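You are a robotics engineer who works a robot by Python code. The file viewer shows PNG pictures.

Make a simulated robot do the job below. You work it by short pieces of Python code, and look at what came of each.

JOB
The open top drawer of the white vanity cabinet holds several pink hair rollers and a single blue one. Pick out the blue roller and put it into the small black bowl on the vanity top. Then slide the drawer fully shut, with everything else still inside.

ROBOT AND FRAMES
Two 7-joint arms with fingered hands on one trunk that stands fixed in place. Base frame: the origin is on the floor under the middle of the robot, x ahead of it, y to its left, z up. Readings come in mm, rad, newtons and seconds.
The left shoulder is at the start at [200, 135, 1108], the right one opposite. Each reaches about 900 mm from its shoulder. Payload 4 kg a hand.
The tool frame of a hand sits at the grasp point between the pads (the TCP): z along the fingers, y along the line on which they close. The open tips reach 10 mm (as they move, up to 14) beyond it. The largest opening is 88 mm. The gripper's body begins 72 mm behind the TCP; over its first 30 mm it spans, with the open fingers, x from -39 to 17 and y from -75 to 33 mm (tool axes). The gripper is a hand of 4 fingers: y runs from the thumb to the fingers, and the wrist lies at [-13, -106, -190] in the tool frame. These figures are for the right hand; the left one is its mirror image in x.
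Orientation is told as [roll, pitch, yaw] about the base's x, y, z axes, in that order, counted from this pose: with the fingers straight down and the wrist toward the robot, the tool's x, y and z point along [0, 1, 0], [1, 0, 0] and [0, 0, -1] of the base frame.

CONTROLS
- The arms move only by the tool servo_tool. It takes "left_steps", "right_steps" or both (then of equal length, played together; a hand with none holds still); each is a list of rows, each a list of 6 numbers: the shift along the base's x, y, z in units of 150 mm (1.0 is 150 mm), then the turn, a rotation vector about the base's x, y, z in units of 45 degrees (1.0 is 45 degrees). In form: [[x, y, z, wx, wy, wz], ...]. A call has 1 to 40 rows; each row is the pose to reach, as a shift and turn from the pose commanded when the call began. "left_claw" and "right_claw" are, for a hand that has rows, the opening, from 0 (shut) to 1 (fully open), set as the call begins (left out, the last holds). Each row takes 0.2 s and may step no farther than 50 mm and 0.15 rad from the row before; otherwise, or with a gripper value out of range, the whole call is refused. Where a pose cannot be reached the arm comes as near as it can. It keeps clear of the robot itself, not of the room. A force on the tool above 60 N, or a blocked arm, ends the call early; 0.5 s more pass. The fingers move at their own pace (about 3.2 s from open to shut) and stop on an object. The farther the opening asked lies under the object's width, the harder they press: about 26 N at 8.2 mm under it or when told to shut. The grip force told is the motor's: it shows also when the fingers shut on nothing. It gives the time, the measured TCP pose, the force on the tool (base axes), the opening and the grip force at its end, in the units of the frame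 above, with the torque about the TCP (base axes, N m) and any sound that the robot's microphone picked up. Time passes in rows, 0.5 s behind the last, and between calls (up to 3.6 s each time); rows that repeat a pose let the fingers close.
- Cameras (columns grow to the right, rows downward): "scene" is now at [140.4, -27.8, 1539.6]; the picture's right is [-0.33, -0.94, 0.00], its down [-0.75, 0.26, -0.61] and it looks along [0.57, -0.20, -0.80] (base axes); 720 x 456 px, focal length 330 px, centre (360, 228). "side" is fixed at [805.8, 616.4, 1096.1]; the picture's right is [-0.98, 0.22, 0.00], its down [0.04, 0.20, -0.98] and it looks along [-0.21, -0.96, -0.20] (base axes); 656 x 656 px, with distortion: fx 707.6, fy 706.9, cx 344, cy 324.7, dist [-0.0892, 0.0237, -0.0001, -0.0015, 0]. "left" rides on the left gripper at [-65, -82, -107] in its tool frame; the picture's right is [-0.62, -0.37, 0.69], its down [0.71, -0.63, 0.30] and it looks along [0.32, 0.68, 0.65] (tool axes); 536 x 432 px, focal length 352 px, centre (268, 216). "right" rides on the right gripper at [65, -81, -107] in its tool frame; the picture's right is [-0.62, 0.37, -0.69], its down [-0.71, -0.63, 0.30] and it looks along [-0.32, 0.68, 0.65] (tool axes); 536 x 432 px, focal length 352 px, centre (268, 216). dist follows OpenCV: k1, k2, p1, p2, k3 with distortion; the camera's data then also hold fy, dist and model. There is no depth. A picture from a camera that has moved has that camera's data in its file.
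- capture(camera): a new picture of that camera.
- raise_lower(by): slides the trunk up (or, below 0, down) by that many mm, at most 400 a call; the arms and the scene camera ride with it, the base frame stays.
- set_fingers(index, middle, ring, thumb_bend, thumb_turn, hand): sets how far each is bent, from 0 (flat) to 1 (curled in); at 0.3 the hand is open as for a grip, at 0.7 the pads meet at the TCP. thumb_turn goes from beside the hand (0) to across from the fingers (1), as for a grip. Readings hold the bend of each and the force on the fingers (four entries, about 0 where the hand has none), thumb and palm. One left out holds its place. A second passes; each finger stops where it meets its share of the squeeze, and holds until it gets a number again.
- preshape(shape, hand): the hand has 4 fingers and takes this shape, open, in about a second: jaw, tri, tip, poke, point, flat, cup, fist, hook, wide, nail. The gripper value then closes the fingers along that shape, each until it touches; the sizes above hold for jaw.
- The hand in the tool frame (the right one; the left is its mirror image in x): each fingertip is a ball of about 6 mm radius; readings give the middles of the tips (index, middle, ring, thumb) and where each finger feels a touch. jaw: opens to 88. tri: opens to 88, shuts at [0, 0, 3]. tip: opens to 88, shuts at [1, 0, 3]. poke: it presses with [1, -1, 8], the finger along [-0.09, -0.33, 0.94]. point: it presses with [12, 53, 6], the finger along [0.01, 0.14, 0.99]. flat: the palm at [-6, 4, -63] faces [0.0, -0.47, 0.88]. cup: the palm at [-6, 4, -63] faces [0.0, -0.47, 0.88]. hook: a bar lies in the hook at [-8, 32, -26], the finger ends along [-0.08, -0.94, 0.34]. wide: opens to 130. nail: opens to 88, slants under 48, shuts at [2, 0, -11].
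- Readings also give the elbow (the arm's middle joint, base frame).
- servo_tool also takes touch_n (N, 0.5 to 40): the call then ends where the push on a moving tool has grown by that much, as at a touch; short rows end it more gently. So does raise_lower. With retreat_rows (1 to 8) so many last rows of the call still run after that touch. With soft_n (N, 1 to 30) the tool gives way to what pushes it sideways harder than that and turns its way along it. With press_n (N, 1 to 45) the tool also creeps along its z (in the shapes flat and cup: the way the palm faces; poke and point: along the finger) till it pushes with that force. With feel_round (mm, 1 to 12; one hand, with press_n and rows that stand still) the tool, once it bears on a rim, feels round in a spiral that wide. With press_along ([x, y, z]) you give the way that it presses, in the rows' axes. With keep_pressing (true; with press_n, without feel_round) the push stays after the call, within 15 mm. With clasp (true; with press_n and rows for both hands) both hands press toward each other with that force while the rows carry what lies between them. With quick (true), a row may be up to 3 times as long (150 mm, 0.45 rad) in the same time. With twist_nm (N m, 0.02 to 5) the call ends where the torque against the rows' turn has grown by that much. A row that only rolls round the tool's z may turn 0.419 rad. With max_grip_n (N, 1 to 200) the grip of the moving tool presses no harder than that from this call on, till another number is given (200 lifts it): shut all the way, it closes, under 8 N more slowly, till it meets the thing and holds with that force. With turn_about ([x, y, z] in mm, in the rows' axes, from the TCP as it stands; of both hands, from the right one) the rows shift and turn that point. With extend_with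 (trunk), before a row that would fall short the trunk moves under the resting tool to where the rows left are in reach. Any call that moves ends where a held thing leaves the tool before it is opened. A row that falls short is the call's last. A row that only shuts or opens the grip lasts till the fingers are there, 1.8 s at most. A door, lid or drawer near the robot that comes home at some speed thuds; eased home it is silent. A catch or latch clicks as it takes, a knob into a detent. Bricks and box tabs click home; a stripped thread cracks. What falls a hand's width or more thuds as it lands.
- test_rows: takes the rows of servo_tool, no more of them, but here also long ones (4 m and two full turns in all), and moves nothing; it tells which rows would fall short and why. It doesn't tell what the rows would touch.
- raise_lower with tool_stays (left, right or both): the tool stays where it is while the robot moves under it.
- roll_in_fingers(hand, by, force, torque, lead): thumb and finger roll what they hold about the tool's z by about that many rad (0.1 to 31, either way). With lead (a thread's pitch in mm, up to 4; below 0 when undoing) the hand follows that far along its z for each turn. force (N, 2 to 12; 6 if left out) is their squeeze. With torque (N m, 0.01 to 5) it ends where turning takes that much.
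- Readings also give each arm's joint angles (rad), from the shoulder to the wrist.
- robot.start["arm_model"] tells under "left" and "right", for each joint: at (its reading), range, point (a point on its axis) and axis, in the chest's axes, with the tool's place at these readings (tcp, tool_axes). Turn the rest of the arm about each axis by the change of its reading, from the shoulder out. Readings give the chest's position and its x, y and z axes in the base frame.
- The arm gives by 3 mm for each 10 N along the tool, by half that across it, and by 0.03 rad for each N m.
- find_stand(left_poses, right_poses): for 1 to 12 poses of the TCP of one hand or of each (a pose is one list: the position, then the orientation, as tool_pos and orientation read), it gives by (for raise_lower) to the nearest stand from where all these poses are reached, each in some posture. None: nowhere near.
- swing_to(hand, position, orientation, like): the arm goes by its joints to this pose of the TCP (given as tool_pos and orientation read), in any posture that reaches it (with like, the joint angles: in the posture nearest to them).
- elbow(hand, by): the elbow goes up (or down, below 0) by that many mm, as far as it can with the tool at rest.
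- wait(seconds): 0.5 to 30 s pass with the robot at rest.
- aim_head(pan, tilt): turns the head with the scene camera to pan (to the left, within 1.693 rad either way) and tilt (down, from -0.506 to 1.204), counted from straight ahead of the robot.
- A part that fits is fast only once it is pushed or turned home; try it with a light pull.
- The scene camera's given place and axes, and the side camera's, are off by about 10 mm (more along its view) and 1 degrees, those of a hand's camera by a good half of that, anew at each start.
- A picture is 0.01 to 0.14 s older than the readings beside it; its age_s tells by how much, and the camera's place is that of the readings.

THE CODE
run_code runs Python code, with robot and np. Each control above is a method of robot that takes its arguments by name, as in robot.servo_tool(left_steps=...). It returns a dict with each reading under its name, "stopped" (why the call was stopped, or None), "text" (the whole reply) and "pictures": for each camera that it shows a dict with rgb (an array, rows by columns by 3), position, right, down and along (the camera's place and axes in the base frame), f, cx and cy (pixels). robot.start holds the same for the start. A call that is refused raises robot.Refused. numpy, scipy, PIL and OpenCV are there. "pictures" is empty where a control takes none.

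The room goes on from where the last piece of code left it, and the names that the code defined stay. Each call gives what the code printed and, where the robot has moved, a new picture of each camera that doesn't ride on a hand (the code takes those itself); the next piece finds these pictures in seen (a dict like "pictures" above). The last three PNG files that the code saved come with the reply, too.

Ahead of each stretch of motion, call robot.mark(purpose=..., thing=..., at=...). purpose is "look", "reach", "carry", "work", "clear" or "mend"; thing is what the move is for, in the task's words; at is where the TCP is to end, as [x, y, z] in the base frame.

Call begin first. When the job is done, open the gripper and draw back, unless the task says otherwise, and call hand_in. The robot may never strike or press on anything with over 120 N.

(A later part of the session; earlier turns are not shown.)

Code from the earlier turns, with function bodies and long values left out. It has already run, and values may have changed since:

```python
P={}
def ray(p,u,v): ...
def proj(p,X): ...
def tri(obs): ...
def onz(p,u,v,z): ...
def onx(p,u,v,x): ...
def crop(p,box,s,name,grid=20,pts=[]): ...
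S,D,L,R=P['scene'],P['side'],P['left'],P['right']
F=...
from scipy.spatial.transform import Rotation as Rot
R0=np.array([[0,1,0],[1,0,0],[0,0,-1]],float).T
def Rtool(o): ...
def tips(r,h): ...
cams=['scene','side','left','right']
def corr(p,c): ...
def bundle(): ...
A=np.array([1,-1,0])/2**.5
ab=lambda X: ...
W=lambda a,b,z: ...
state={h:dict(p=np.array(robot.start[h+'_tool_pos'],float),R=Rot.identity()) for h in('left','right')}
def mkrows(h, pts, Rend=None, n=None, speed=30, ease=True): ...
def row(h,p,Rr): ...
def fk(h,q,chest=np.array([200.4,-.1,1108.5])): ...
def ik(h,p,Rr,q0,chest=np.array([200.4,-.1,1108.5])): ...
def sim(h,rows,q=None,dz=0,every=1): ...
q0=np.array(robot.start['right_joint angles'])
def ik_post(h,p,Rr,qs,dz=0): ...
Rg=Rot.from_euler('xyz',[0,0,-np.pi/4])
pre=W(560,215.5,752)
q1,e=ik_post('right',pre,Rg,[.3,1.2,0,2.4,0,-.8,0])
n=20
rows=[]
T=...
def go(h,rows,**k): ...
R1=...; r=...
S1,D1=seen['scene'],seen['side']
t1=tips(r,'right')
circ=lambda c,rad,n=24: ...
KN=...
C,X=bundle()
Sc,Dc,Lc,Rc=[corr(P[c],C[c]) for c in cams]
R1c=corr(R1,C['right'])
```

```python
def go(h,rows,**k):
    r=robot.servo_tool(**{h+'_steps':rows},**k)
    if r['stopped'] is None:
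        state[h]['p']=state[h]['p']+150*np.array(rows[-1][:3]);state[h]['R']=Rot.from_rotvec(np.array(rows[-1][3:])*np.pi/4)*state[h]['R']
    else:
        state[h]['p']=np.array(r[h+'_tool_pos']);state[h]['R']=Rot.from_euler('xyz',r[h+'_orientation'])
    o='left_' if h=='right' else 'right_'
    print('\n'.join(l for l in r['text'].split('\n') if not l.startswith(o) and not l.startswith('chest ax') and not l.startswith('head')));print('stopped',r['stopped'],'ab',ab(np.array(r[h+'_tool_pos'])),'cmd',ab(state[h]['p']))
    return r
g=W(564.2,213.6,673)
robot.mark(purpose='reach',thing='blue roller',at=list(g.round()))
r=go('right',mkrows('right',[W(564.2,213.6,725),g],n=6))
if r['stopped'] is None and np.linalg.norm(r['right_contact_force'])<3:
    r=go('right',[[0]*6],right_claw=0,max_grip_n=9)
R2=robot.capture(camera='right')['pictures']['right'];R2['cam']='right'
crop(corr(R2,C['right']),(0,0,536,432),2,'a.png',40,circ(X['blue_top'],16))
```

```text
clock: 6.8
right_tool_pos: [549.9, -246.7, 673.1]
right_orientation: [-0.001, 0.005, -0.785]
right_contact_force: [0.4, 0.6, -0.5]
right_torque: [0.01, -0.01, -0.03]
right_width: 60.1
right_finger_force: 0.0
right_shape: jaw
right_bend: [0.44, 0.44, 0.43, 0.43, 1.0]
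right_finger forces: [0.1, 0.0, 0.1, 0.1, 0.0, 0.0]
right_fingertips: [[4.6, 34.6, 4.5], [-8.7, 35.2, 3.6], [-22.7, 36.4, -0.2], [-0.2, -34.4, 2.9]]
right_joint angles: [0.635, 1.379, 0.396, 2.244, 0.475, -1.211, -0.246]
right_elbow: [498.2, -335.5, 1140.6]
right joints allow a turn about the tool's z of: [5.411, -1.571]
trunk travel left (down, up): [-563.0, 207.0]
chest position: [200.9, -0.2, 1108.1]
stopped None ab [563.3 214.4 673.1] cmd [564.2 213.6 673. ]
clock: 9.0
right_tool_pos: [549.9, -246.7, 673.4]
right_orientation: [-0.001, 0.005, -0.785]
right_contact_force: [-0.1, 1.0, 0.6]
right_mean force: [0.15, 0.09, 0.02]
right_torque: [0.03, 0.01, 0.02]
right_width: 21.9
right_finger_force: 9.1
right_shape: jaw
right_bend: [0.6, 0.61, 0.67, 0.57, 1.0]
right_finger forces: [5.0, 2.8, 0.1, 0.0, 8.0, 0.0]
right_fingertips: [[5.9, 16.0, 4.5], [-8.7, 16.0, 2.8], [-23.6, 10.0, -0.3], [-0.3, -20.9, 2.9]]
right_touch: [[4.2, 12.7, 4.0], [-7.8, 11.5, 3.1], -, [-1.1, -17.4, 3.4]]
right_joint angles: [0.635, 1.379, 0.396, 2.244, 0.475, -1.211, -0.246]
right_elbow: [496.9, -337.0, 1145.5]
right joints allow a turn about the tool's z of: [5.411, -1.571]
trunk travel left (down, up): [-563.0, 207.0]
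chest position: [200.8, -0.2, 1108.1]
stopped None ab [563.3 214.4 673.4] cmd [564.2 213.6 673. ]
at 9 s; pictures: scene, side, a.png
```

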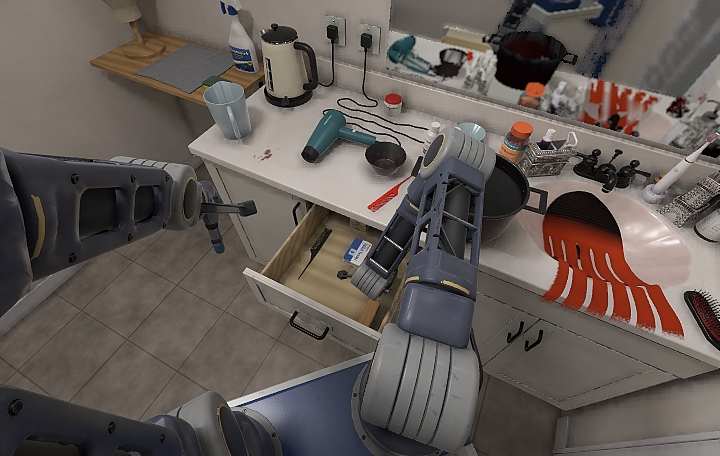

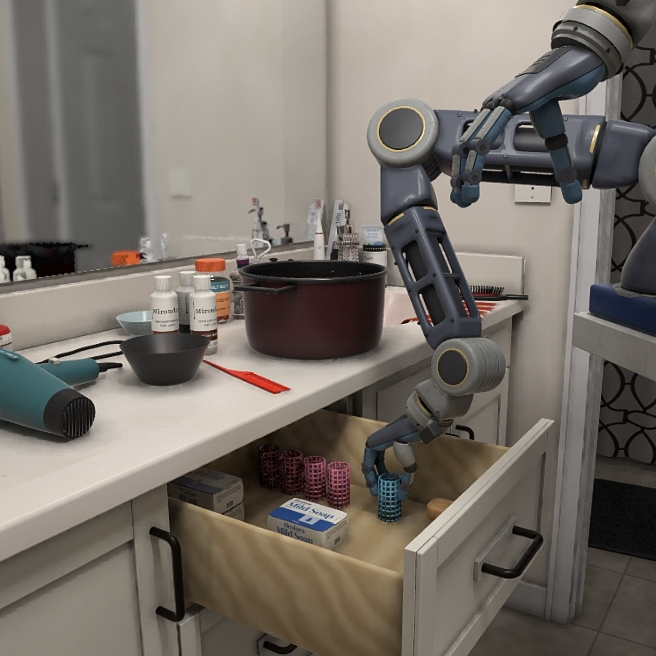

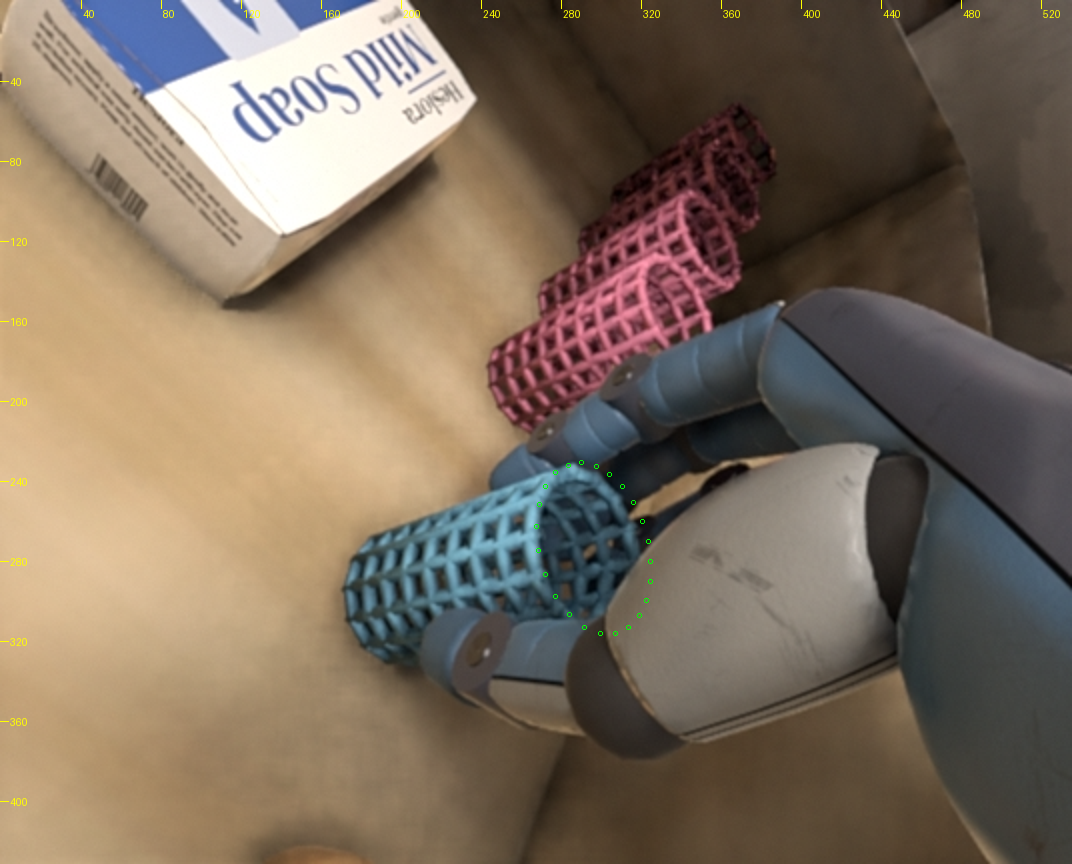

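```python
over=W(853,343.5,925)
rows=mkrows('right',[W(564,214,800),W(530,310,930),W(640,345,1000),W(845,344,1010),over],n=20)
for x in rows: print(ab(state['right']['p']+150*np.array(x[:3])))
T=robot.test_rows(right_steps=rows+[row('right',W(853,343.5,860),Rg)])['text'];print(T)
if T.startswith('every'):
    robot.mark(purpose='carry',thing='blue roller into the small black bowl',at=list(W(853,343.5,865).round()))
    r=go('right',rows)
    R3=robot.capture(camera='right')['pictures']['right'];R3['cam']='right'
    crop(corr(R3,C['right']),(0,0,536,432),2,'a.png',40,circ(X['bowl'],61)+circ(X['bowl']-[0,0,48],33))
```

```text
[564.1 213.8 681.8]
[563.8 214.9 696.7]
[563.1 217.8 716.7]
[562.2 223.1 741.1]
[561.9 231.2 768.9]
[563.1 242.1 799.3]
[567.3 255.6 831.3]
[576.4 270.9 863.8]
[592.  286.8 895. ]
[614.8 301.9 922.8]
[643.9 314.8 945.3]
[677.  325.  961.6]
[711.8 332.4 971.9]
[746.1 337.5 976.4]
[778.3 340.7 975.8]
[806.6 342.6 970.2]
[829.3 343.4 960.2]
[844.4 343.6 946.8]
[851.3 343.6 933.7]
[853.  343.5 925. ]
every row is in reach
right fingertips at the last pose, as now bent (base frame): [[861.0, -367.0, 856.0], [851.0, -377.0, 857.0], [837.0, -383.0, 860.0], [831.0, -345.0, 858.0]]
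clock: 13.5
right_tool_pos: [846.8, -359.4, 925.3]
right_orientation: [-0.001, 0.005, -0.785]
right_contact_force: [1.0, 0.3, -0.6]
right_torque: [0.02, -0.03, -0.01]
right_width: 21.9
right_finger_force: 8.8
right_shape: jaw
right_bend: [0.61, 0.61, 0.67, 0.57, 1.0]
right_finger forces: [5.4, 3.4, 0.0, 0.0, 8.5, 0.0]
right_fingertips: [[4.8, 15.7, 2.7], [-9.8, 15.0, 3.4], [-22.8, 8.7, -0.7], [-0.4, -20.9, 3.3]]
right_touch: [[3.2, 12.6, 3.3], [-9.0, 10.9, 2.8], -, [-0.6, -16.8, 2.9]]
right_joint angles: [0.628, 1.038, 0.639, 1.319, 1.695, -0.731, -1.696]
right_elbow: [477.0, -308.8, 1266.5]
right joints allow a turn about the tool's z of: [1.047, -0.873]
trunk travel left (down, up): [-563.0, 207.0]
chest position: [201.9, 1.0, 1107.5]
stopped None ab [852.9 344.6 925.3] cmd [853.  343.5 925. ]
at 13 s; pictures: scene, side, a.png
```

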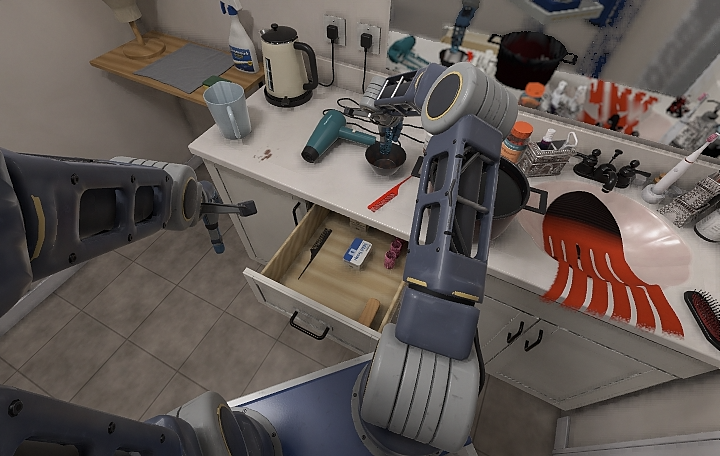

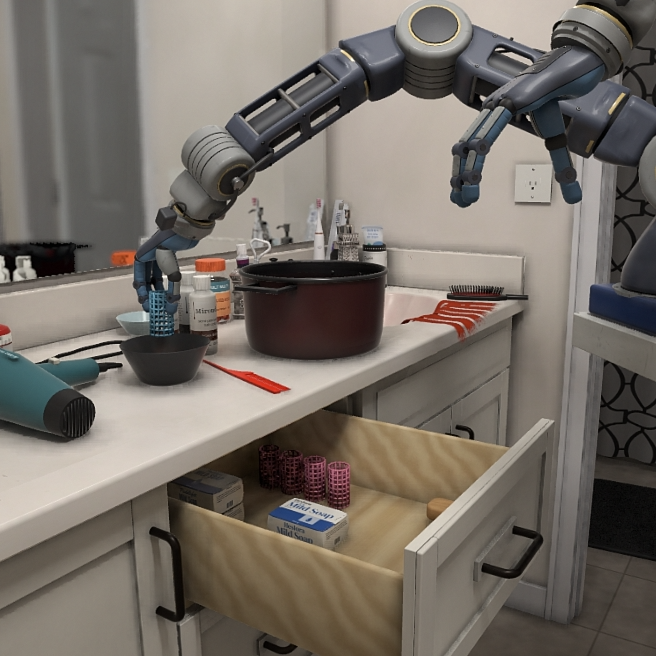

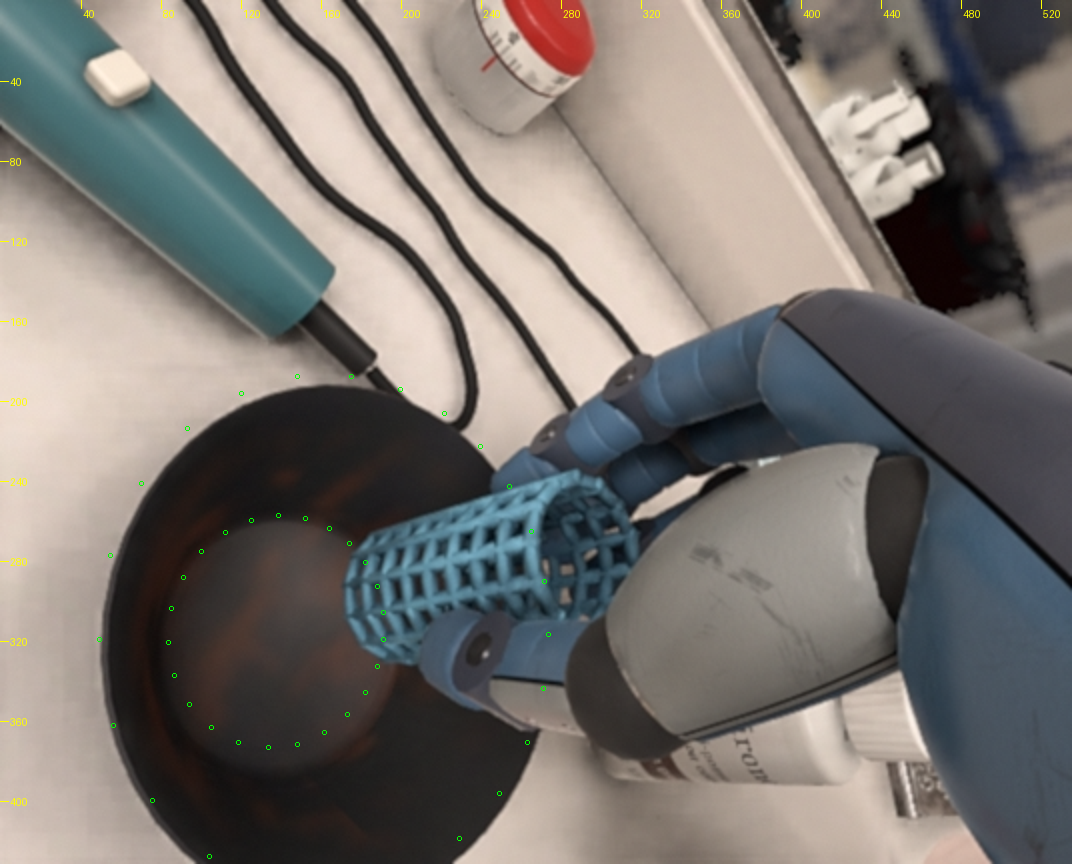

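```python
R3c=corr(R3,C['right']);print(ab(onz(R3c,139.5,322,822)))
tgt=W(850.5,341,858)
r=go('right',mkrows('right',[W(850.5,341,895),tgt],n=14,ease=False),touch_n=2.5)
R4=robot.capture(camera='right')['pictures']['right'];R4['cam']='right'
crop(corr(R4,C['right']),(0,0,536,432),2,'a.png',40)
```

```text
[845.6 340.7 822. ]
clock: 16.9
right_tool_pos: [842.8, -359.3, 865.0]
right_orientation: [-0.001, 0.003, -0.785]
right_contact_force: [-0.2, 0.3, 1.6]
right_torque: [0.03, -0.01, -0.02]
right_width: 20.9
right_finger_force: 8.9
right_shape: jaw
right_bend: [0.61, 0.62, 0.67, 0.57, 1.0]
right_finger forces: [5.6, 4.0, 0.0, 0.0, 8.9, 0.1]
right_fingertips: [[4.1, 16.1, 4.1], [-8.7, 15.1, 3.2], [-22.8, 8.7, -0.7], [-0.4, -20.9, 3.3]]
right_touch: [[2.4, 11.6, 3.9], [-8.5, 10.9, 3.3], -, [-1.4, -16.5, 3.8]]
right_joint angles: [0.595, 1.124, 0.565, 1.321, 1.581, -0.665, -1.562]
right_elbow: [493.1, -307.3, 1234.3]
right joints allow a turn about the tool's z of: [1.047, -0.873]
trunk travel left (down, up): [-563.0, 207.0]
chest position: [201.9, 1.0, 1107.4]
stopped in row 14 (right hand): the force on the tool changed by as much as was asked; the commanded pose now lies on the row's line, as far along as the tool got
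stopped stopped in row 14 (right hand): the force on the tool changed by as much as was asked; the commanded pose now lies on the row's line, as far along as the tool got ab [850.  341.9 865. ] cmd [850.  341.9 865. ]
at 17 s; pictures: scene, side, a.png
```

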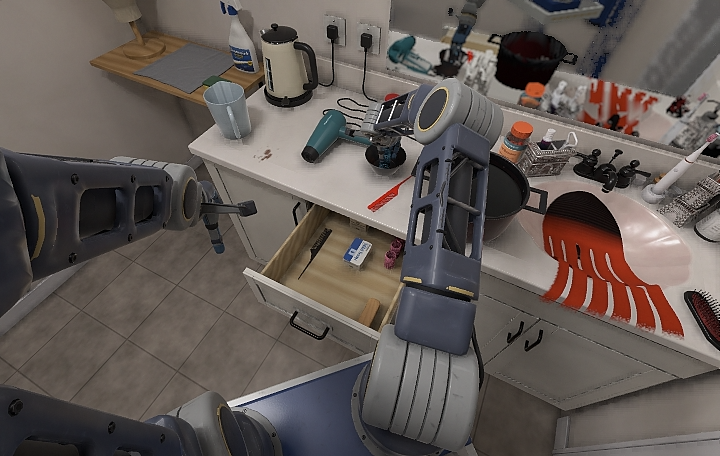

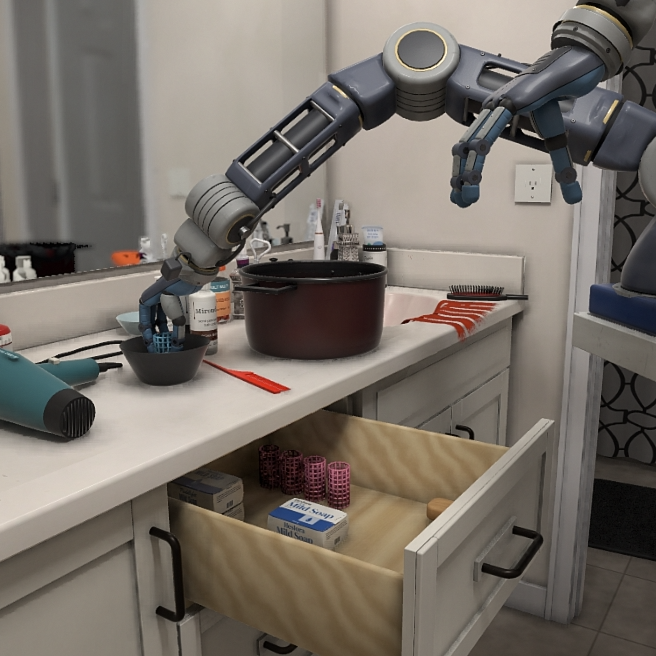

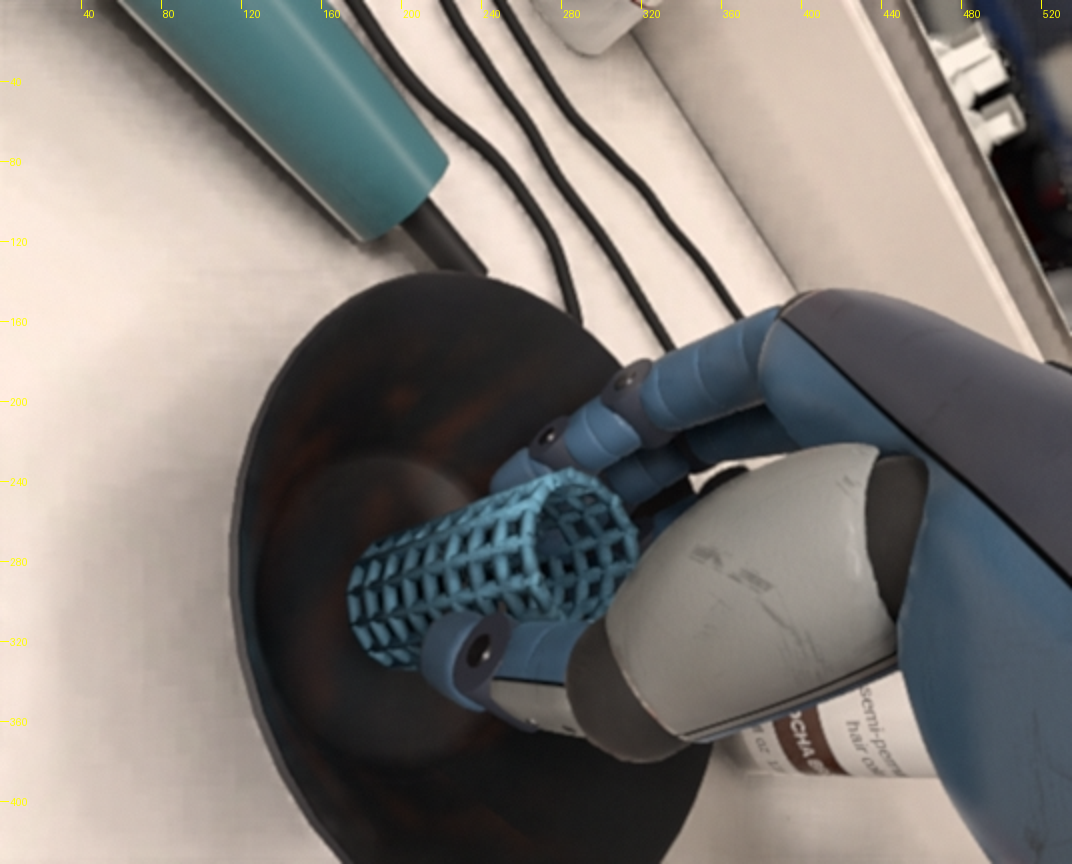

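```python
print('bar',[ab(onz(Dc,u,v,694)) for u,v in[(521,568),(538.5,542)]],[ab(onz(Sc,u,v,694)) for u,v in[(294,325),(318,337.5)]])
Sn=seen['scene'];Sn['cam']='scene';Snc=corr(Sn,C['scene'])
ql=np.array(r['left_joint angles'])
for yaw,pit,zz in ((-45,0,645),(-45,10,650),(-45,15,650),(-55,10,650)):
    Rp=Rot.from_euler('xyz',[0,np.radians(pit),np.radians(yaw)])
    pp0=W(270,312,zz)
    q1,e=ik_post('left',pp0,Rp,[0,1.6,0,2.4,0,-1.3,0])
    print(yaw,pit,q1.round(2),e)
    rows=[]
    for s in np.linspace(0,1,13)[1:]:
        q=ql+(q1-ql)*s;x,Rm,pp=fk('left',q);Rr=Rot.from_matrix(Rm@R0.T)
        rows.append(row('left',x,Rr))
        if pit==10 and yaw==-45: print(ab(x),np.degrees(Rr.as_euler('xyz')).round(),pp[3].round(),pp[5].round())
    print(robot.test_rows(left_steps=rows+[row('left',W(a,312,zz),Rp) for a in (350,450,550,615)])['text'])
```

```text
bar [array([328.7, 349.6, 694. ]), array([329.7, 286. , 694. ])] [array([331.3, 354.8, 694. ]), array([331.6, 282.6, 694. ])]
-45 0 [-0.29  1.57 -0.08  2.42 -0.36 -1.45 -0.32] 3.982858613624988e-09
every row is in reach
left fingertips at the last pose, as now bent (base frame): [[686.0, -253.0, 643.0], [696.0, -243.0, 642.0], [706.0, -233.0, 645.0], [619.0, -179.0, 644.0]]
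-45 10 [-0.32  1.44 -0.04  2.43 -0.26 -1.17 -0.31] 3.818078475828831e-09
[ 342.1  439.3 1054.5] [-2.  1. -5.] [ 224.  127. 1470.] [ 452.   95. 1246.]
[ 359.   438.5 1020.8] [-3.  2. -9.] [ 271.  134. 1464.] [ 469.   94. 1213.]
[372.5 434.5 984.4] [ -4.   2. -13.] [ 318.  135. 1451.] [ 481.   91. 1177.]
[382.  427.5 946. ] [ -5.   3. -16.] [ 363.  133. 1432.] [ 489.   87. 1140.]
[386.9 417.7 906.1] [ -5.   4. -20.] [ 405.  126. 1407.] [ 491.   82. 1100.]
[386.7 405.6 865.4] [ -5.   4. -23.] [ 443.  116. 1377.] [ 488.   77. 1061.]
[381.1 391.4 824.7] [ -5.   5. -27.] [ 475.  103. 1342.] [ 480.   74. 1021.]
[369.9 375.8 784.9] [ -5.   6. -30.] [ 502.   88. 1302.] [466.  71. 983.]
[352.9 359.4 746.7] [ -4.   7. -34.] [ 523.   72. 1259.] [448.  71. 946.]
[330.4 342.8 711. ] [ -3.   8. -37.] [ 537.   55. 1214.] [425.  74. 912.]
[302.6 326.8 678.5] [ -1.   9. -41.] [ 544.   38. 1166.] [399.  80. 882.]
[270. 312. 650.] [  0.  10. -45.] [ 544.   22. 1118.] [370.  89. 855.]
every row is in reach
left fingertips at the last pose, as now bent (base frame): [[685.0, -252.0, 639.0], [695.0, -242.0, 638.0], [706.0, -233.0, 641.0], [619.0, -179.0, 658.0]]
-45 15 [-0.34  1.4  -0.02  2.41 -0.21 -1.03 -0.3 ] 6.423660373469319e-09
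every row is in reach
left fingertips at the last pose, as now bent (base frame): [[684.0, -251.0, 635.0], [694.0, -242.0, 634.0], [705.0, -232.0, 637.0], [620.0, -180.0, 662.0]]
-55 10 [-0.35  1.43 -0.09  2.41 -0.39 -1.13 -0.36] 6.373601467874612e-09
every row is in reach
left fingertips at the last pose, as now bent (base frame): [[678.0, -257.0, 639.0], [690.0, -249.0, 638.0], [702.0, -242.0, 641.0], [626.0, -174.0, 658.0]]
at 17 s; pictures: scene, side
```

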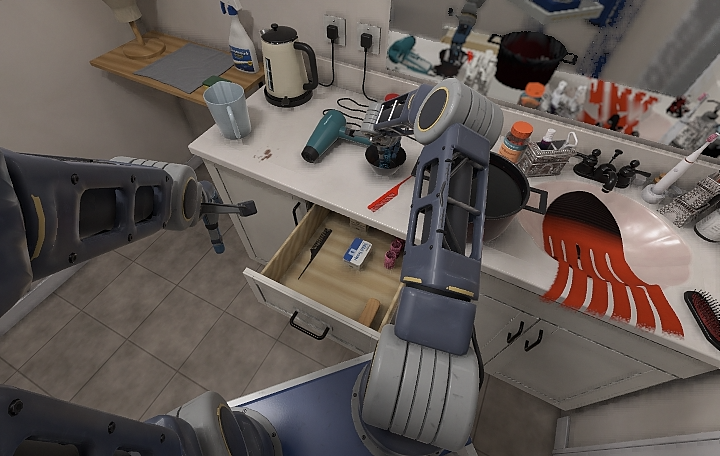

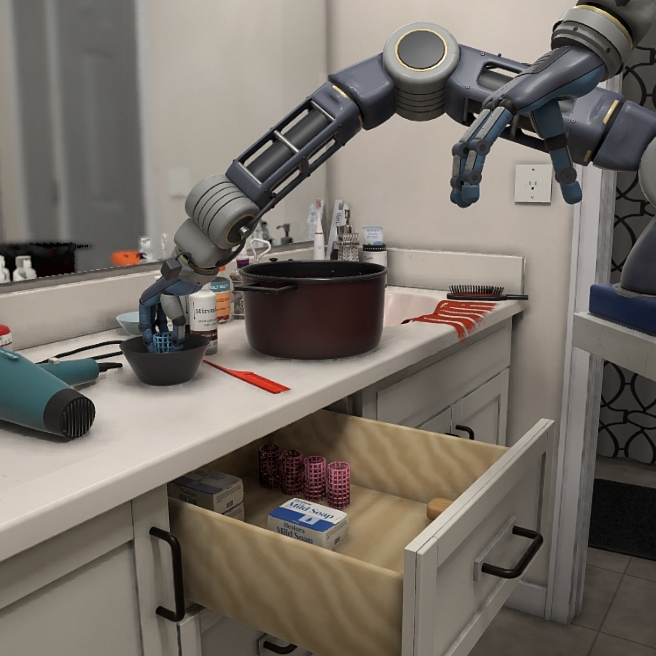

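```python
up=W(800,340,1010)
rows=mkrows('right',[W(848,342,940),W(848,342,990),up],n=8)
T=robot.test_rows(right_steps=rows)['text'];print(T)
robot.mark(purpose='clear',thing='blue roller in the small black bowl',at=list(up.round()))
r=go('right',[[0]*6],right_claw=.53)
if r['right_width']>43 and max(r['right_finger forces'])<.6 and T.startswith('every'):
    r=go('right',rows)
R5=robot.capture(camera='right')['pictures']['right'];R5['cam']='right'
crop(corr(R5,C['right']),(0,0,536,432),2,'a.png',40)
```

```text
every row is in reach
right fingertips at the last pose, as now bent (base frame): [[821.0, -333.0, 1006.0], [810.0, -343.0, 1007.0], [796.0, -348.0, 1010.0], [791.0, -311.0, 1007.0]]
clock: 18.1
right_tool_pos: [842.6, -359.2, 865.3]
right_orientation: [-0.001, 0.005, -0.785]
right_contact_force: [0.7, 1.2, -0.3]
right_mean force: [-0.19, 0.06, 0.53]
right_torque: [-0.02, 0.01, -0.01]
right_width: 45.9
right_finger_force: 0.0
right_shape: jaw
right_bend: [0.48, 0.49, 0.49, 0.49, 1.0]
right_finger forces: [0.0, 0.1, 0.0, 0.0, 0.1, 0.0]
right_fingertips: [[4.3, 30.1, 4.2], [-9.5, 28.9, 4.6], [-22.2, 29.0, -0.4], [0.9, -29.2, 2.9]]
right_joint angles: [0.595, 1.124, 0.565, 1.323, 1.581, -0.665, -1.562]
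right_elbow: [493.1, -309.5, 1233.2]
right joints allow a turn about the tool's z of: [1.047, -0.873]
trunk travel left (down, up): [-563.0, 207.0]
chest position: [201.9, 1.0, 1107.5]
stopped None ab [849.8 341.8 865.3] cmd [850.  341.9 865. ]
clock: 20.1
right_tool_pos: [806.4, -327.0, 1008.9]
right_orientation: [-0.001, 0.003, -0.785]
right_contact_force: [-0.2, 0.0, -0.2]
right_torque: [0.02, -0.01, -0.01]
right_width: 45.8
right_finger_force: 0.0
right_shape: jaw
right_bend: [0.48, 0.49, 0.49, 0.49, 1.0]
right_finger forces: [0.0, 0.1, 0.2, 0.1, 0.0, 0.1]
right_fingertips: [[5.1, 29.8, 2.8], [-9.5, 28.9, 4.6], [-23.6, 30.0, -0.4], [0.3, -30.2, 2.0]]
right_joint angles: [0.679, 0.801, 0.705, 1.524, 1.799, -0.785, -1.691]
right_elbow: [434.3, -289.3, 1338.6]
right joints allow a turn about the tool's z of: [1.396, -0.873]
trunk travel left (down, up): [-563.0, 207.0]
chest position: [201.8, 1.0, 1107.5]
stopped None ab [ 801.4  339.  1008.9] cmd [ 800.  340. 1010.]
at 20 s; pictures: scene, side, a.png
```

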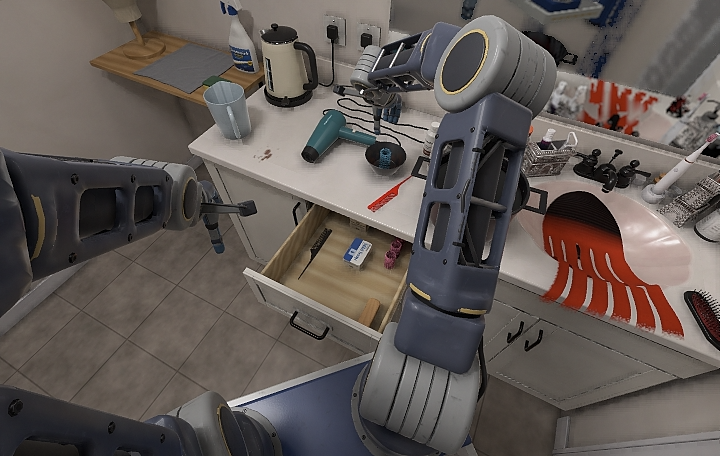

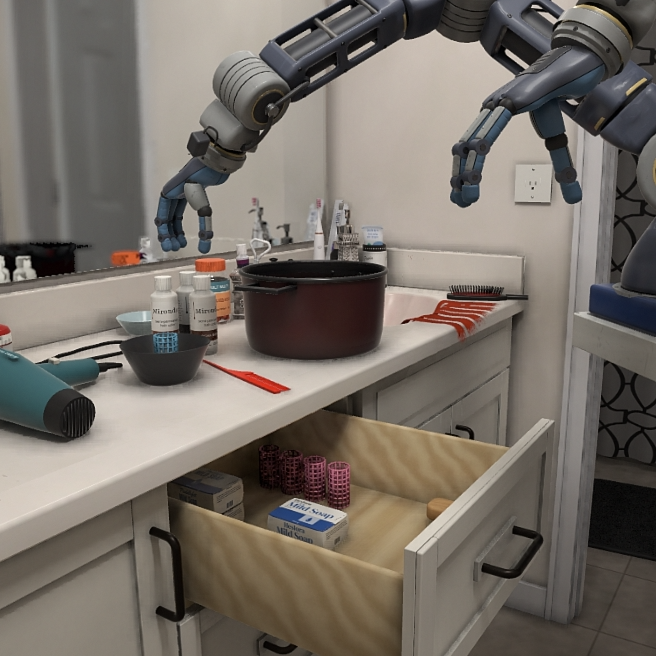

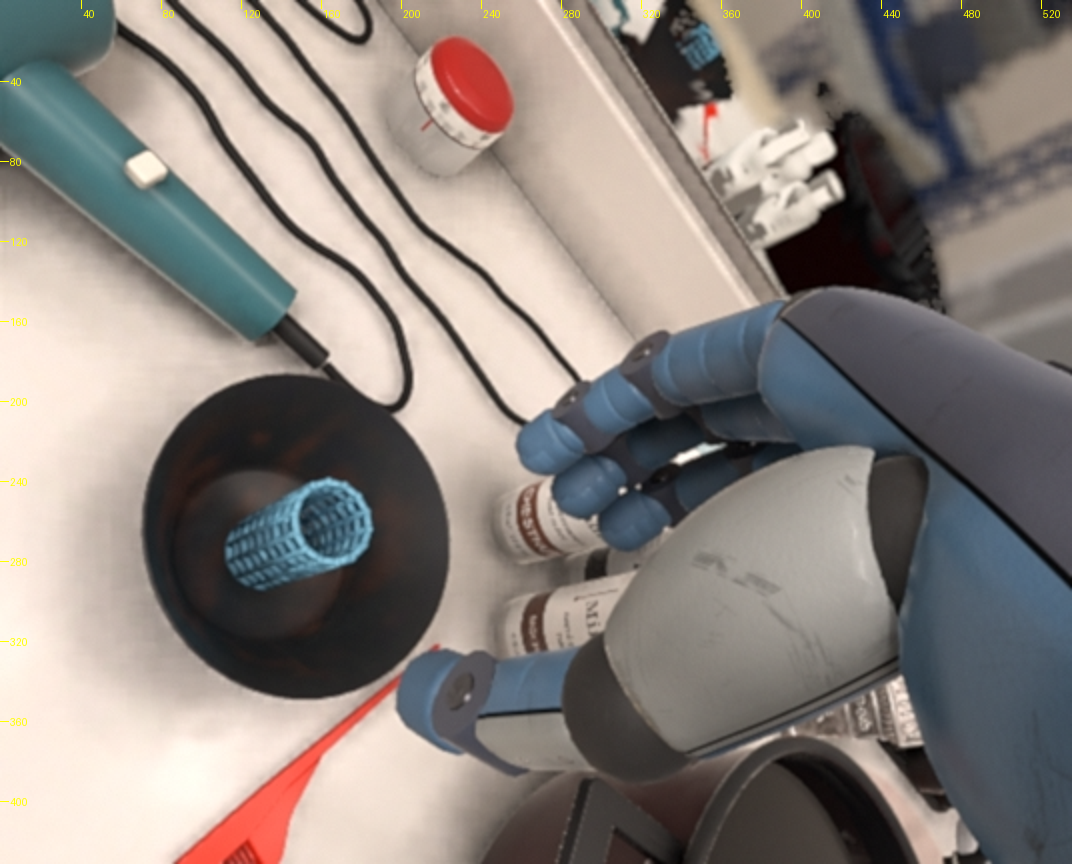

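```python
Rp=Rot.from_euler('xyz',[0,0,-np.pi/4])
pp0=W(270,312,650)
def leftpath(ctrl,bump,n=20):
    base=mkrows('left',ctrl+[pp0],n=n);rows=[]
    t=np.arange(1,n+1)/n;s=t*t*(3-2*t)*.8+.2*t
    for x,f in zip(base,s):
        p=state['left']['p']+150*np.array(x[:3])
        fy=min(1,f/.6);fy=fy*(2-fy)
        Rr=Rot.from_euler('xyz',[0,np.radians(bump)*np.sin(np.pi*f),-np.pi/4*fy])
        rows.append(row('left',p,Rr))
        Rm=Rr.as_matrix()@R0;wr=p+Rm@np.array([13,-106,-190])
        print(ab(p),np.degrees(Rr.as_euler('xyz')).round(),'kn',ab(p+Rm@np.array([0,38,-45])),ab(p+Rm@np.array([0,33,-75])),'wr',wr.round(),round(np.linalg.norm(wr-[200,135,1108])))
    return rows
rows=leftpath([W(335,450,930),W(265,420,790)],12)
T=robot.test_rows(left_steps=rows+[row('left',W(a,312,650),Rp) for a in (350,450,550,615)])['text'];print(T)
_=sim('left',rows+[row('left',W(a,312,650),Rp) for a in (350,450,550,615)],every=2)
```

```text
[ 324.3  439.1 1076.5] [ 0.  1. -2.] kn [ 352.6  465.1 1121.1] [ 349.2  462.  1151.2] wr [ 436.   98. 1268.] 288
[ 324.9  439.8 1064.1] [ 0.  2. -6.] kn [ 355.4  464.4 1108.1] [ 352.2  461.8 1138.2] wr [ 442.  105. 1257.] 286
[ 325.1  440.5 1047.2] [  0.   3. -11.] kn [ 358.4  463.  1090.2] [ 355.6  461.  1120.4] wr [ 449.  113. 1242.] 284
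[ 324.5  440.8 1026.4] [ -0.   5. -17.] kn [ 361.   460.5 1068.2] [ 358.7  459.3 1098.5] wr [ 458.  121. 1224.] 283
[ 322.9  440.5 1002.2] [  0.   6. -22.] kn [ 362.3  456.9 1042.8] [ 360.8  456.2 1073.1] wr [ 467.  127. 1203.] 283
[320.  439.1 975.3] [  0.   8. -28.] kn [ 362.   451.9 1014.6] [ 361.3  451.6 1045. ] wr [ 474.  133. 1178.] 283
[315.8 436.4 946.5] [  0.  10. -33.] kn [359.9 445.5 984.5] [ 360.   445.5 1014.9] wr [ 478.  136. 1152.] 282
[310.5 432.1 916.3] [  0.  11. -38.] kn [355.9 437.7 953.3] [356.7 437.8 983.7] wr [ 479.  138. 1123.] 280
[304.3 426.  885.4] [  0.  12. -41.] kn [350.5 428.9 921.7] [351.7 429.  952.1] wr [ 476.  139. 1093.] 276
[297.7 418.  854.4] [  0.  12. -44.] kn [344.2 419.  890.5] [345.5 419.1 920.9] wr [ 469.  139. 1062.] 273
[291.1 408.3 824. ] [  0.  12. -45.] kn [337.4 408.4 860.3] [338.6 408.4 890.7] wr [ 458.  138. 1032.] 269
[285.  397.  794.5] [  0.  11. -45.] kn [330.8 397.  831.5] [331.6 397.  862. ] wr [ 443.  137. 1001.] 266
[279.8 384.6 766.7] [  0.  10. -45.] kn [324.8 384.6 804.7] [324.8 384.6 835.1] wr [427. 135. 972.] 265
[275.7 371.4 740.8] [  0.   8. -45.] kn [319.6 371.4 780.1] [318.8 371.4 810.5] wr [411. 132. 944.] 268
[272.7 358.1 717.5] [ -0.   6. -45.] kn [315.4 358.1 758.1] [313.7 358.1 788.4] wr [395. 129. 918.] 273
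[270.9 345.3 697. ] [ -0.   5. -45.] kn [312.4 345.3 738.8] [309.7 345.3 769.1] wr [381. 126. 895.] 280
[270.  333.7 679.7] [  0.   3. -45.] kn [310.3 333.7 722.7] [306.8 333.7 752.9] wr [368. 122. 875.] 288
[269.7 323.9 665.9] [ -0.   2. -45.] kn [309.  323.9 709.8] [304.8 323.9 739.9] wr [358. 119. 859.] 295
[269.8 316.5 655.9] [  0.   1. -45.] kn [308.3 316.5 700.5] [303.6 316.5 730.5] wr [350. 116. 847.] 302
[270. 312. 650.] [  0.   0. -45.] kn [308. 312. 695.] [303. 312. 725.] wr [346. 114. 840.] 306
left hand would fall short: row 12, 13 (row 12: joint 4 at its end (1 is at the shoulder); short by 11.0 mm and 0.0 rad; another posture of the arm reaches the last pose; with extend_with the robot looks for a place from which the rows are in reach)
left fingertips at the last pose, as now bent (base frame): [[686.0, -253.0, 648.0], [696.0, -243.0, 647.0], [706.0, -233.0, 650.0], [619.0, -179.0, 649.0]]
1 [ 324.3  439.1 1076.5] [ 0.15 -0.13  0.28  2.5  -0.18  0.14  0.27] 0.1 el [ 188.  123. 1471.] wr [ 436.   98. 1267.]
3 [ 325.1  440.5 1047.2] [-0.25 -0.04 -0.15  2.51  0.55  0.09 -0.63] 0.7 el [ 223.  135. 1470.] wr [ 449.  112. 1243.]
5 [ 322.9  440.5 1002.2] [-0.13  0.12 -0.1   2.51  1.54  0.19 -1.85] 0.2 el [ 277.  129. 1463.] wr [ 467.  127. 1203.]
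7 [315.8 436.4 946.5] [-0.15  0.3  -0.17  2.52  1.84  0.32 -2.37] 0.1 el [ 341.  120. 1442.] wr [ 478.  136. 1151.]
9 [304.3 426.  885.4] [-0.24  0.52 -0.28  2.53  2.09  0.48 -2.77] 0.0 el [ 406.   96. 1404.] wr [ 476.  139. 1093.]
11 [291.1 408.3 824. ] [-0.35  0.78 -0.38  2.55  2.27  0.73 -2.98] 3.3 el [ 465.   52. 1341.] wr [ 461.  138. 1031.]
13 [279.8 384.6 766.7] [-0.54  1.1  -0.51  2.55  2.42  1.09 -2.98] 6.3 el [ 498.  -21. 1243.] wr [434. 135. 969.]
15 [272.7 358.1 717.5] [-0.65  1.36 -0.47  2.54  2.61  1.38 -2.98] 0.0 el [ 497.  -68. 1151.] wr [395. 129. 918.]
17 [270.  333.7 679.7] [-0.7   1.53 -0.39  2.49  2.76  1.52 -2.98] 0.0 el [ 486.  -86. 1090.] wr [368. 122. 875.]
19 [269.8 316.5 655.9] [-0.72  1.62 -0.33  2.45  2.84  1.59 -2.98] 2.7 el [ 476.  -93. 1057.] wr [352. 117. 847.]
21 [350. 312. 650.] [-0.71  1.46 -0.26  2.3   2.84  1.3  -2.98] 5.3 el [ 481.  -93. 1113.] wr [407.  61. 840.]
23 [550. 312. 650.] [-0.82  1.37 -0.29  1.77  2.76  0.69 -2.69] 0.0 el [ 453. -121. 1147.] wr [543. -84. 840.]
24 [615. 312. 650.] [-0.77  1.4  -0.23  1.53  2.67  0.49 -2.63] 0.0 el [ 465. -110. 1136.] wr [ 589. -130.  840.]
at 20 s; pictures: scene, side
```

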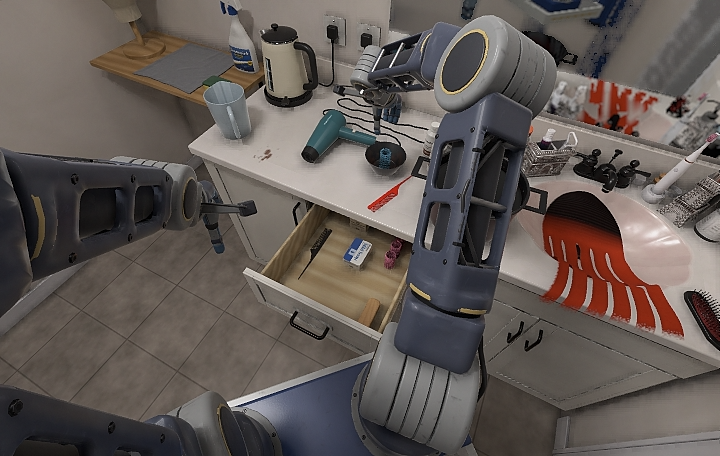

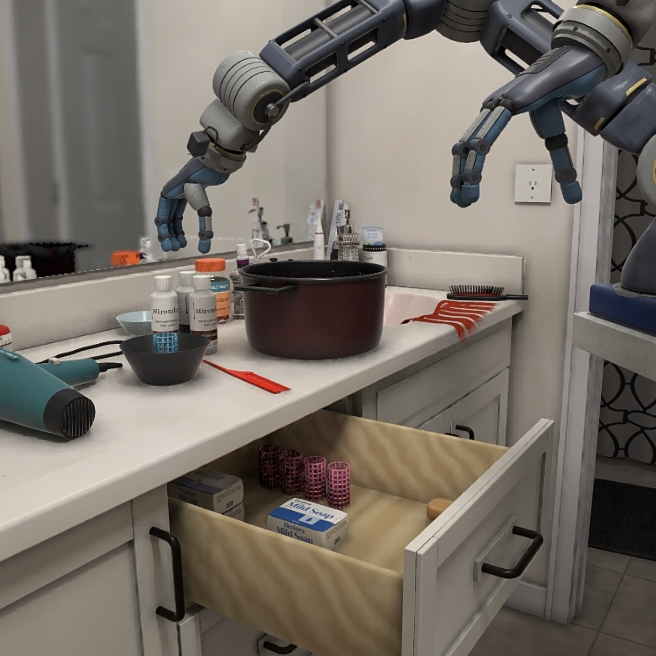

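```python
Rp=Rot.from_euler('xyz',[0,np.radians(4),-np.pi/4])
pp0=W(270,312,650)
def leftpath(ctrl,bump,n=20):
    base=mkrows('left',ctrl+[pp0],n=n);rows=[]
    t=np.arange(1,n+1)/n;s=t*t*(3-2*t)*.8+.2*t
    for x,f in zip(base,s):
        p=state['left']['p']+150*np.array(x[:3])
        fy=np.clip((f-.02)/.68,0,1);fy=fy*fy*(3-2*fy)
        Rr=Rot.from_euler('xyz',[0,np.radians(bump)*np.sin(np.pi*f)+np.radians(4)*f,-np.pi/4*fy])
        rows.append(row('left',p,Rr))
        Rm=Rr.as_matrix()@R0;wr=p+Rm@np.array([13,-106,-190])
        print(ab(p),np.degrees(Rr.as_euler('xyz')).round(),'kn',ab(p+Rm@np.array([0,38,-45])),ab(p+Rm@np.array([0,33,-75])),'wr',wr.round(),round(np.linalg.norm(wr-[200,135,1108])))
    return rows
rows=leftpath([W(330,450,930),W(265,465,770)],11)
T=robot.test_rows(left_steps=rows+[row('left',W(a,312,650),Rp) for a in (350,450,550,615)])['text'];print(T)
_=sim('left',rows+[row('left',W(a,312,650),Rp) for a in (350,450,550,615)],every=2)
```

```text
[ 324.1  439.1 1076.3] [0. 1. 0.] kn [ 351.3  466.3 1120.9] [ 348.  463. 1151.] wr [ 436.   94. 1267.] 287
[ 324.3  440.1 1063.6] [ 0.  2. -0.] kn [ 352.1  467.8 1107.5] [ 349.2  464.8 1137.7] wr [ 440.   95. 1257.] 285
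[ 324.   441.3 1046.3] [-0.  3. -1.] kn [ 353.   469.3 1089.3] [ 350.5  467.  1119.5] wr [ 446.   98. 1242.] 282
[ 323.   442.7 1025. ] [-0.  5. -3.] kn [ 353.8  470.6 1066.8] [ 351.9  468.9 1097.1] wr [ 452.  102. 1223.] 279
[ 321.1  444.1 1000.3] [ 0.  6. -6.] kn [ 354.3  471.1 1040.7] [ 353.1  470.1 1071.1] wr [ 459.  109. 1201.] 276
[317.9 445.  972.7] [  0.   8. -10.] kn [ 354.3  470.  1011.8] [ 353.7  469.7 1042.2] wr [ 466.  117. 1176.] 275
[313.7 445.2 943. ] [  0.  10. -16.] kn [353.3 467.  980.7] [ 353.5  467.1 1011.2] wr [ 472.  125. 1149.] 275
[308.4 444.  911.7] [  0.  11. -23.] kn [351.1 461.5 948.3] [352.1 461.9 978.7] wr [ 476.  133. 1119.] 276
[302.4 440.9 879.5] [  0.  12. -29.] kn [347.4 453.5 915.3] [349.  454.  945.6] wr [ 477.  140. 1088.] 278
[295.9 435.5 847.1] [  0.  13. -36.] kn [342.4 443.2 882.4] [344.3 443.5 912.8] wr [ 476.  145. 1056.] 281
[289.6 427.5 815.3] [ -0.  13. -41.] kn [336.6 431.  850.6] [338.5 431.2 880.9] wr [ 470.  147. 1024.] 283
[283.7 416.7 784.8] [  0.  13. -44.] kn [330.5 417.5 820.5] [332.2 417.5 850.8] wr [459. 147. 993.] 284
[278.7 403.3 756.4] [  0.  12. -45.] kn [325.  403.3 792.8] [326.1 403.3 823.2] wr [445. 144. 964.] 284
[274.9 388.  730.9] [ -0.  10. -45.] kn [320.4 388.  768.3] [320.9 388.  798.7] wr [428. 139. 937.] 285
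[272.2 371.7 708.6] [ -0.   9. -45.] kn [316.8 371.7 747.1] [316.6 371.7 777.5] wr [412. 132. 913.] 288
[270.6 355.5 689.8] [  0.   8. -45.] kn [314.3 355.5 729.4] [313.3 355.5 759.8] wr [396. 126. 892.] 291
[269.9 340.5 674.6] [  0.   6. -45.] kn [312.7 340.5 715.1] [311.  340.5 745.5] wr [381. 119. 875.] 295
[269.7 327.7 662.9] [  0.   5. -45.] kn [311.7 327.7 704.2] [309.5 327.7 734.6] wr [369. 112. 862.] 300
[269.8 317.9 654.7] [  0.   4. -45.] kn [311.2 317.9 696.6] [308.6 317.9 726.9] wr [361. 107. 852.] 303
[270. 312. 650.] [  0.   4. -45.] kn [311.  312.  692.2] [308.2 312.  722.5] wr [355. 104. 847.] 305
every row is in reach
left fingertips at the last pose, as now bent (base frame): [[685.0, -252.0, 644.0], [696.0, -243.0, 643.0], [706.0, -233.0, 646.0], [619.0, -179.0, 652.0]]
1 [ 324.1  439.1 1076.3] [ 0.26 -0.14  0.4   2.5  -0.26  0.15  0.4 ] 0.0 el [ 187.  117. 1471.] wr [ 436.   94. 1267.]
3 [ 324.   441.3 1046.3] [ 0.46 -0.05  0.6   2.52 -0.55  0.09  0.66] 0.3 el [ 221.  123. 1470.] wr [ 446.   97. 1242.]
5 [ 321.1  444.1 1000.3] [-0.32  0.11 -0.23  2.53 -0.79 -0.04  0.79] 0.8 el [ 273.  119. 1463.] wr [ 459.  109. 1201.]
7 [313.7 445.2 943. ] [-0.28  0.31 -0.27  2.54 -0.87 -0.25  0.66] 0.0 el [ 340.  105. 1441.] wr [ 471.  125. 1148.]
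9 [302.4 440.9 879.5] [-0.27  0.55 -0.32  2.53 -0.89 -0.47  0.43] 0.0 el [ 412.   87. 1398.] wr [ 477.  140. 1088.]
11 [289.6 427.5 815.3] [-0.29  0.8  -0.36  2.51 -0.84 -0.69  0.17] 0.0 el [ 474.   66. 1335.] wr [ 469.  146. 1024.]
13 [278.7 403.3 756.4] [-0.32  1.04 -0.34  2.51 -0.69 -0.92 -0.01] 0.0 el [ 515.   42. 1261.] wr [445. 143. 964.]
15 [272.2 371.7 708.6] [-0.35  1.25 -0.27  2.5  -0.53 -1.12 -0.1 ] 0.0 el [ 535.   23. 1189.] wr [411. 132. 913.]
17 [269.9 340.5 674.6] [-0.38  1.4  -0.2   2.47 -0.41 -1.27 -0.16] 0.0 el [ 538.    8. 1133.] wr [381. 118. 875.]
19 [269.8 317.9 654.7] [-0.4   1.5  -0.14  2.44 -0.33 -1.36 -0.19] 0.0 el [ 535.   -1. 1100.] wr [360. 107. 852.]
21 [350. 312. 650.] [-0.47  1.38 -0.06  2.3  -0.25 -1.11 -0.13] 0.0 el [ 523.  -26. 1140.] wr [412.  47. 847.]
23 [550. 312. 650.] [-0.55  1.32  0.03  1.74 -0.21 -0.49 -0.03] 0.0 el [ 505.  -52. 1162.] wr [553. -94. 847.]
24 [615. 312. 650.] [-0.55  1.38  0.07  1.49 -0.22 -0.29 -0.01] 0.0 el [ 505.  -57. 1143.] wr [ 599. -140.  847.]
at 20 s; pictures: scene, side
```

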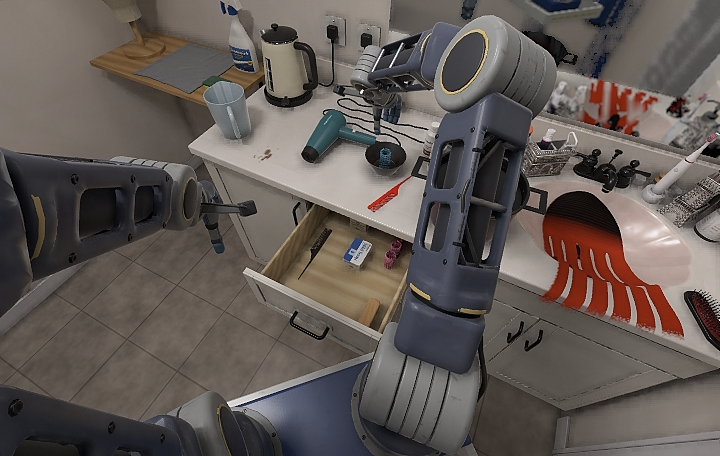

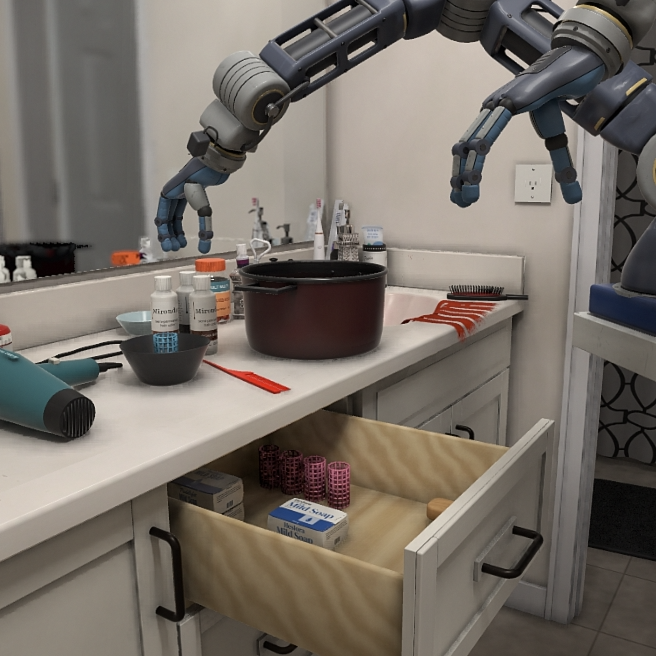

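```python
robot.mark(purpose='reach',thing='handle of the open top drawer',at=list(pp0.round()))
r=go('left',rows,left_claw=0,max_grip_n=12)
L1=robot.capture(camera='left')['pictures']['left'];L1['cam']='left'
bar=[W(330,b,694) for b in range(280,361,20)]
crop(corr(L1,C['left']),(0,0,536,432),2,'a.png',40,bar)
D2=robot.capture(camera='side')['pictures']['side']
crop(corr(D2,C['side']),(456,400,656,656),4,'b.png',20,bar)
```

```text
clock: 26.3
left_tool_pos: [410.6, 29.8, 649.5]
left_orientation: [0.004, 0.075, -0.788]
left_contact_force: [-1.0, -0.2, 0.2]
left_torque: [0.03, 0.05, -0.02]
left_width: 0.0
left_finger_force: 3.0
left_shape: jaw
left_bend: [0.7, 0.71, 0.71, 0.7, 1.0]
left_finger forces: [0.0, 0.1, 0.0, 0.0, 0.0, 0.0]
left_fingertips: [[-5.2, 1.3, 3.6], [9.1, 1.3, 2.5], [22.5, 2.3, 0.6], [0.5, -5.7, 2.7]]
left_joint angles: [-0.545, 1.538, -0.194, 2.447, -0.297, -1.429, -0.063]
left_elbow: [511.4, -48.0, 1086.7]
left joints allow a turn about the tool's z of: [2.443, -0.175]
trunk travel left (down, up): [-563.0, 207.0]
chest position: [202.1, 0.9, 1107.5]
stopped None ab [269.3 311.4 649.5] cmd [270. 312. 650.]
at 26 s; pictures: scene, side, a.png, b.png
```

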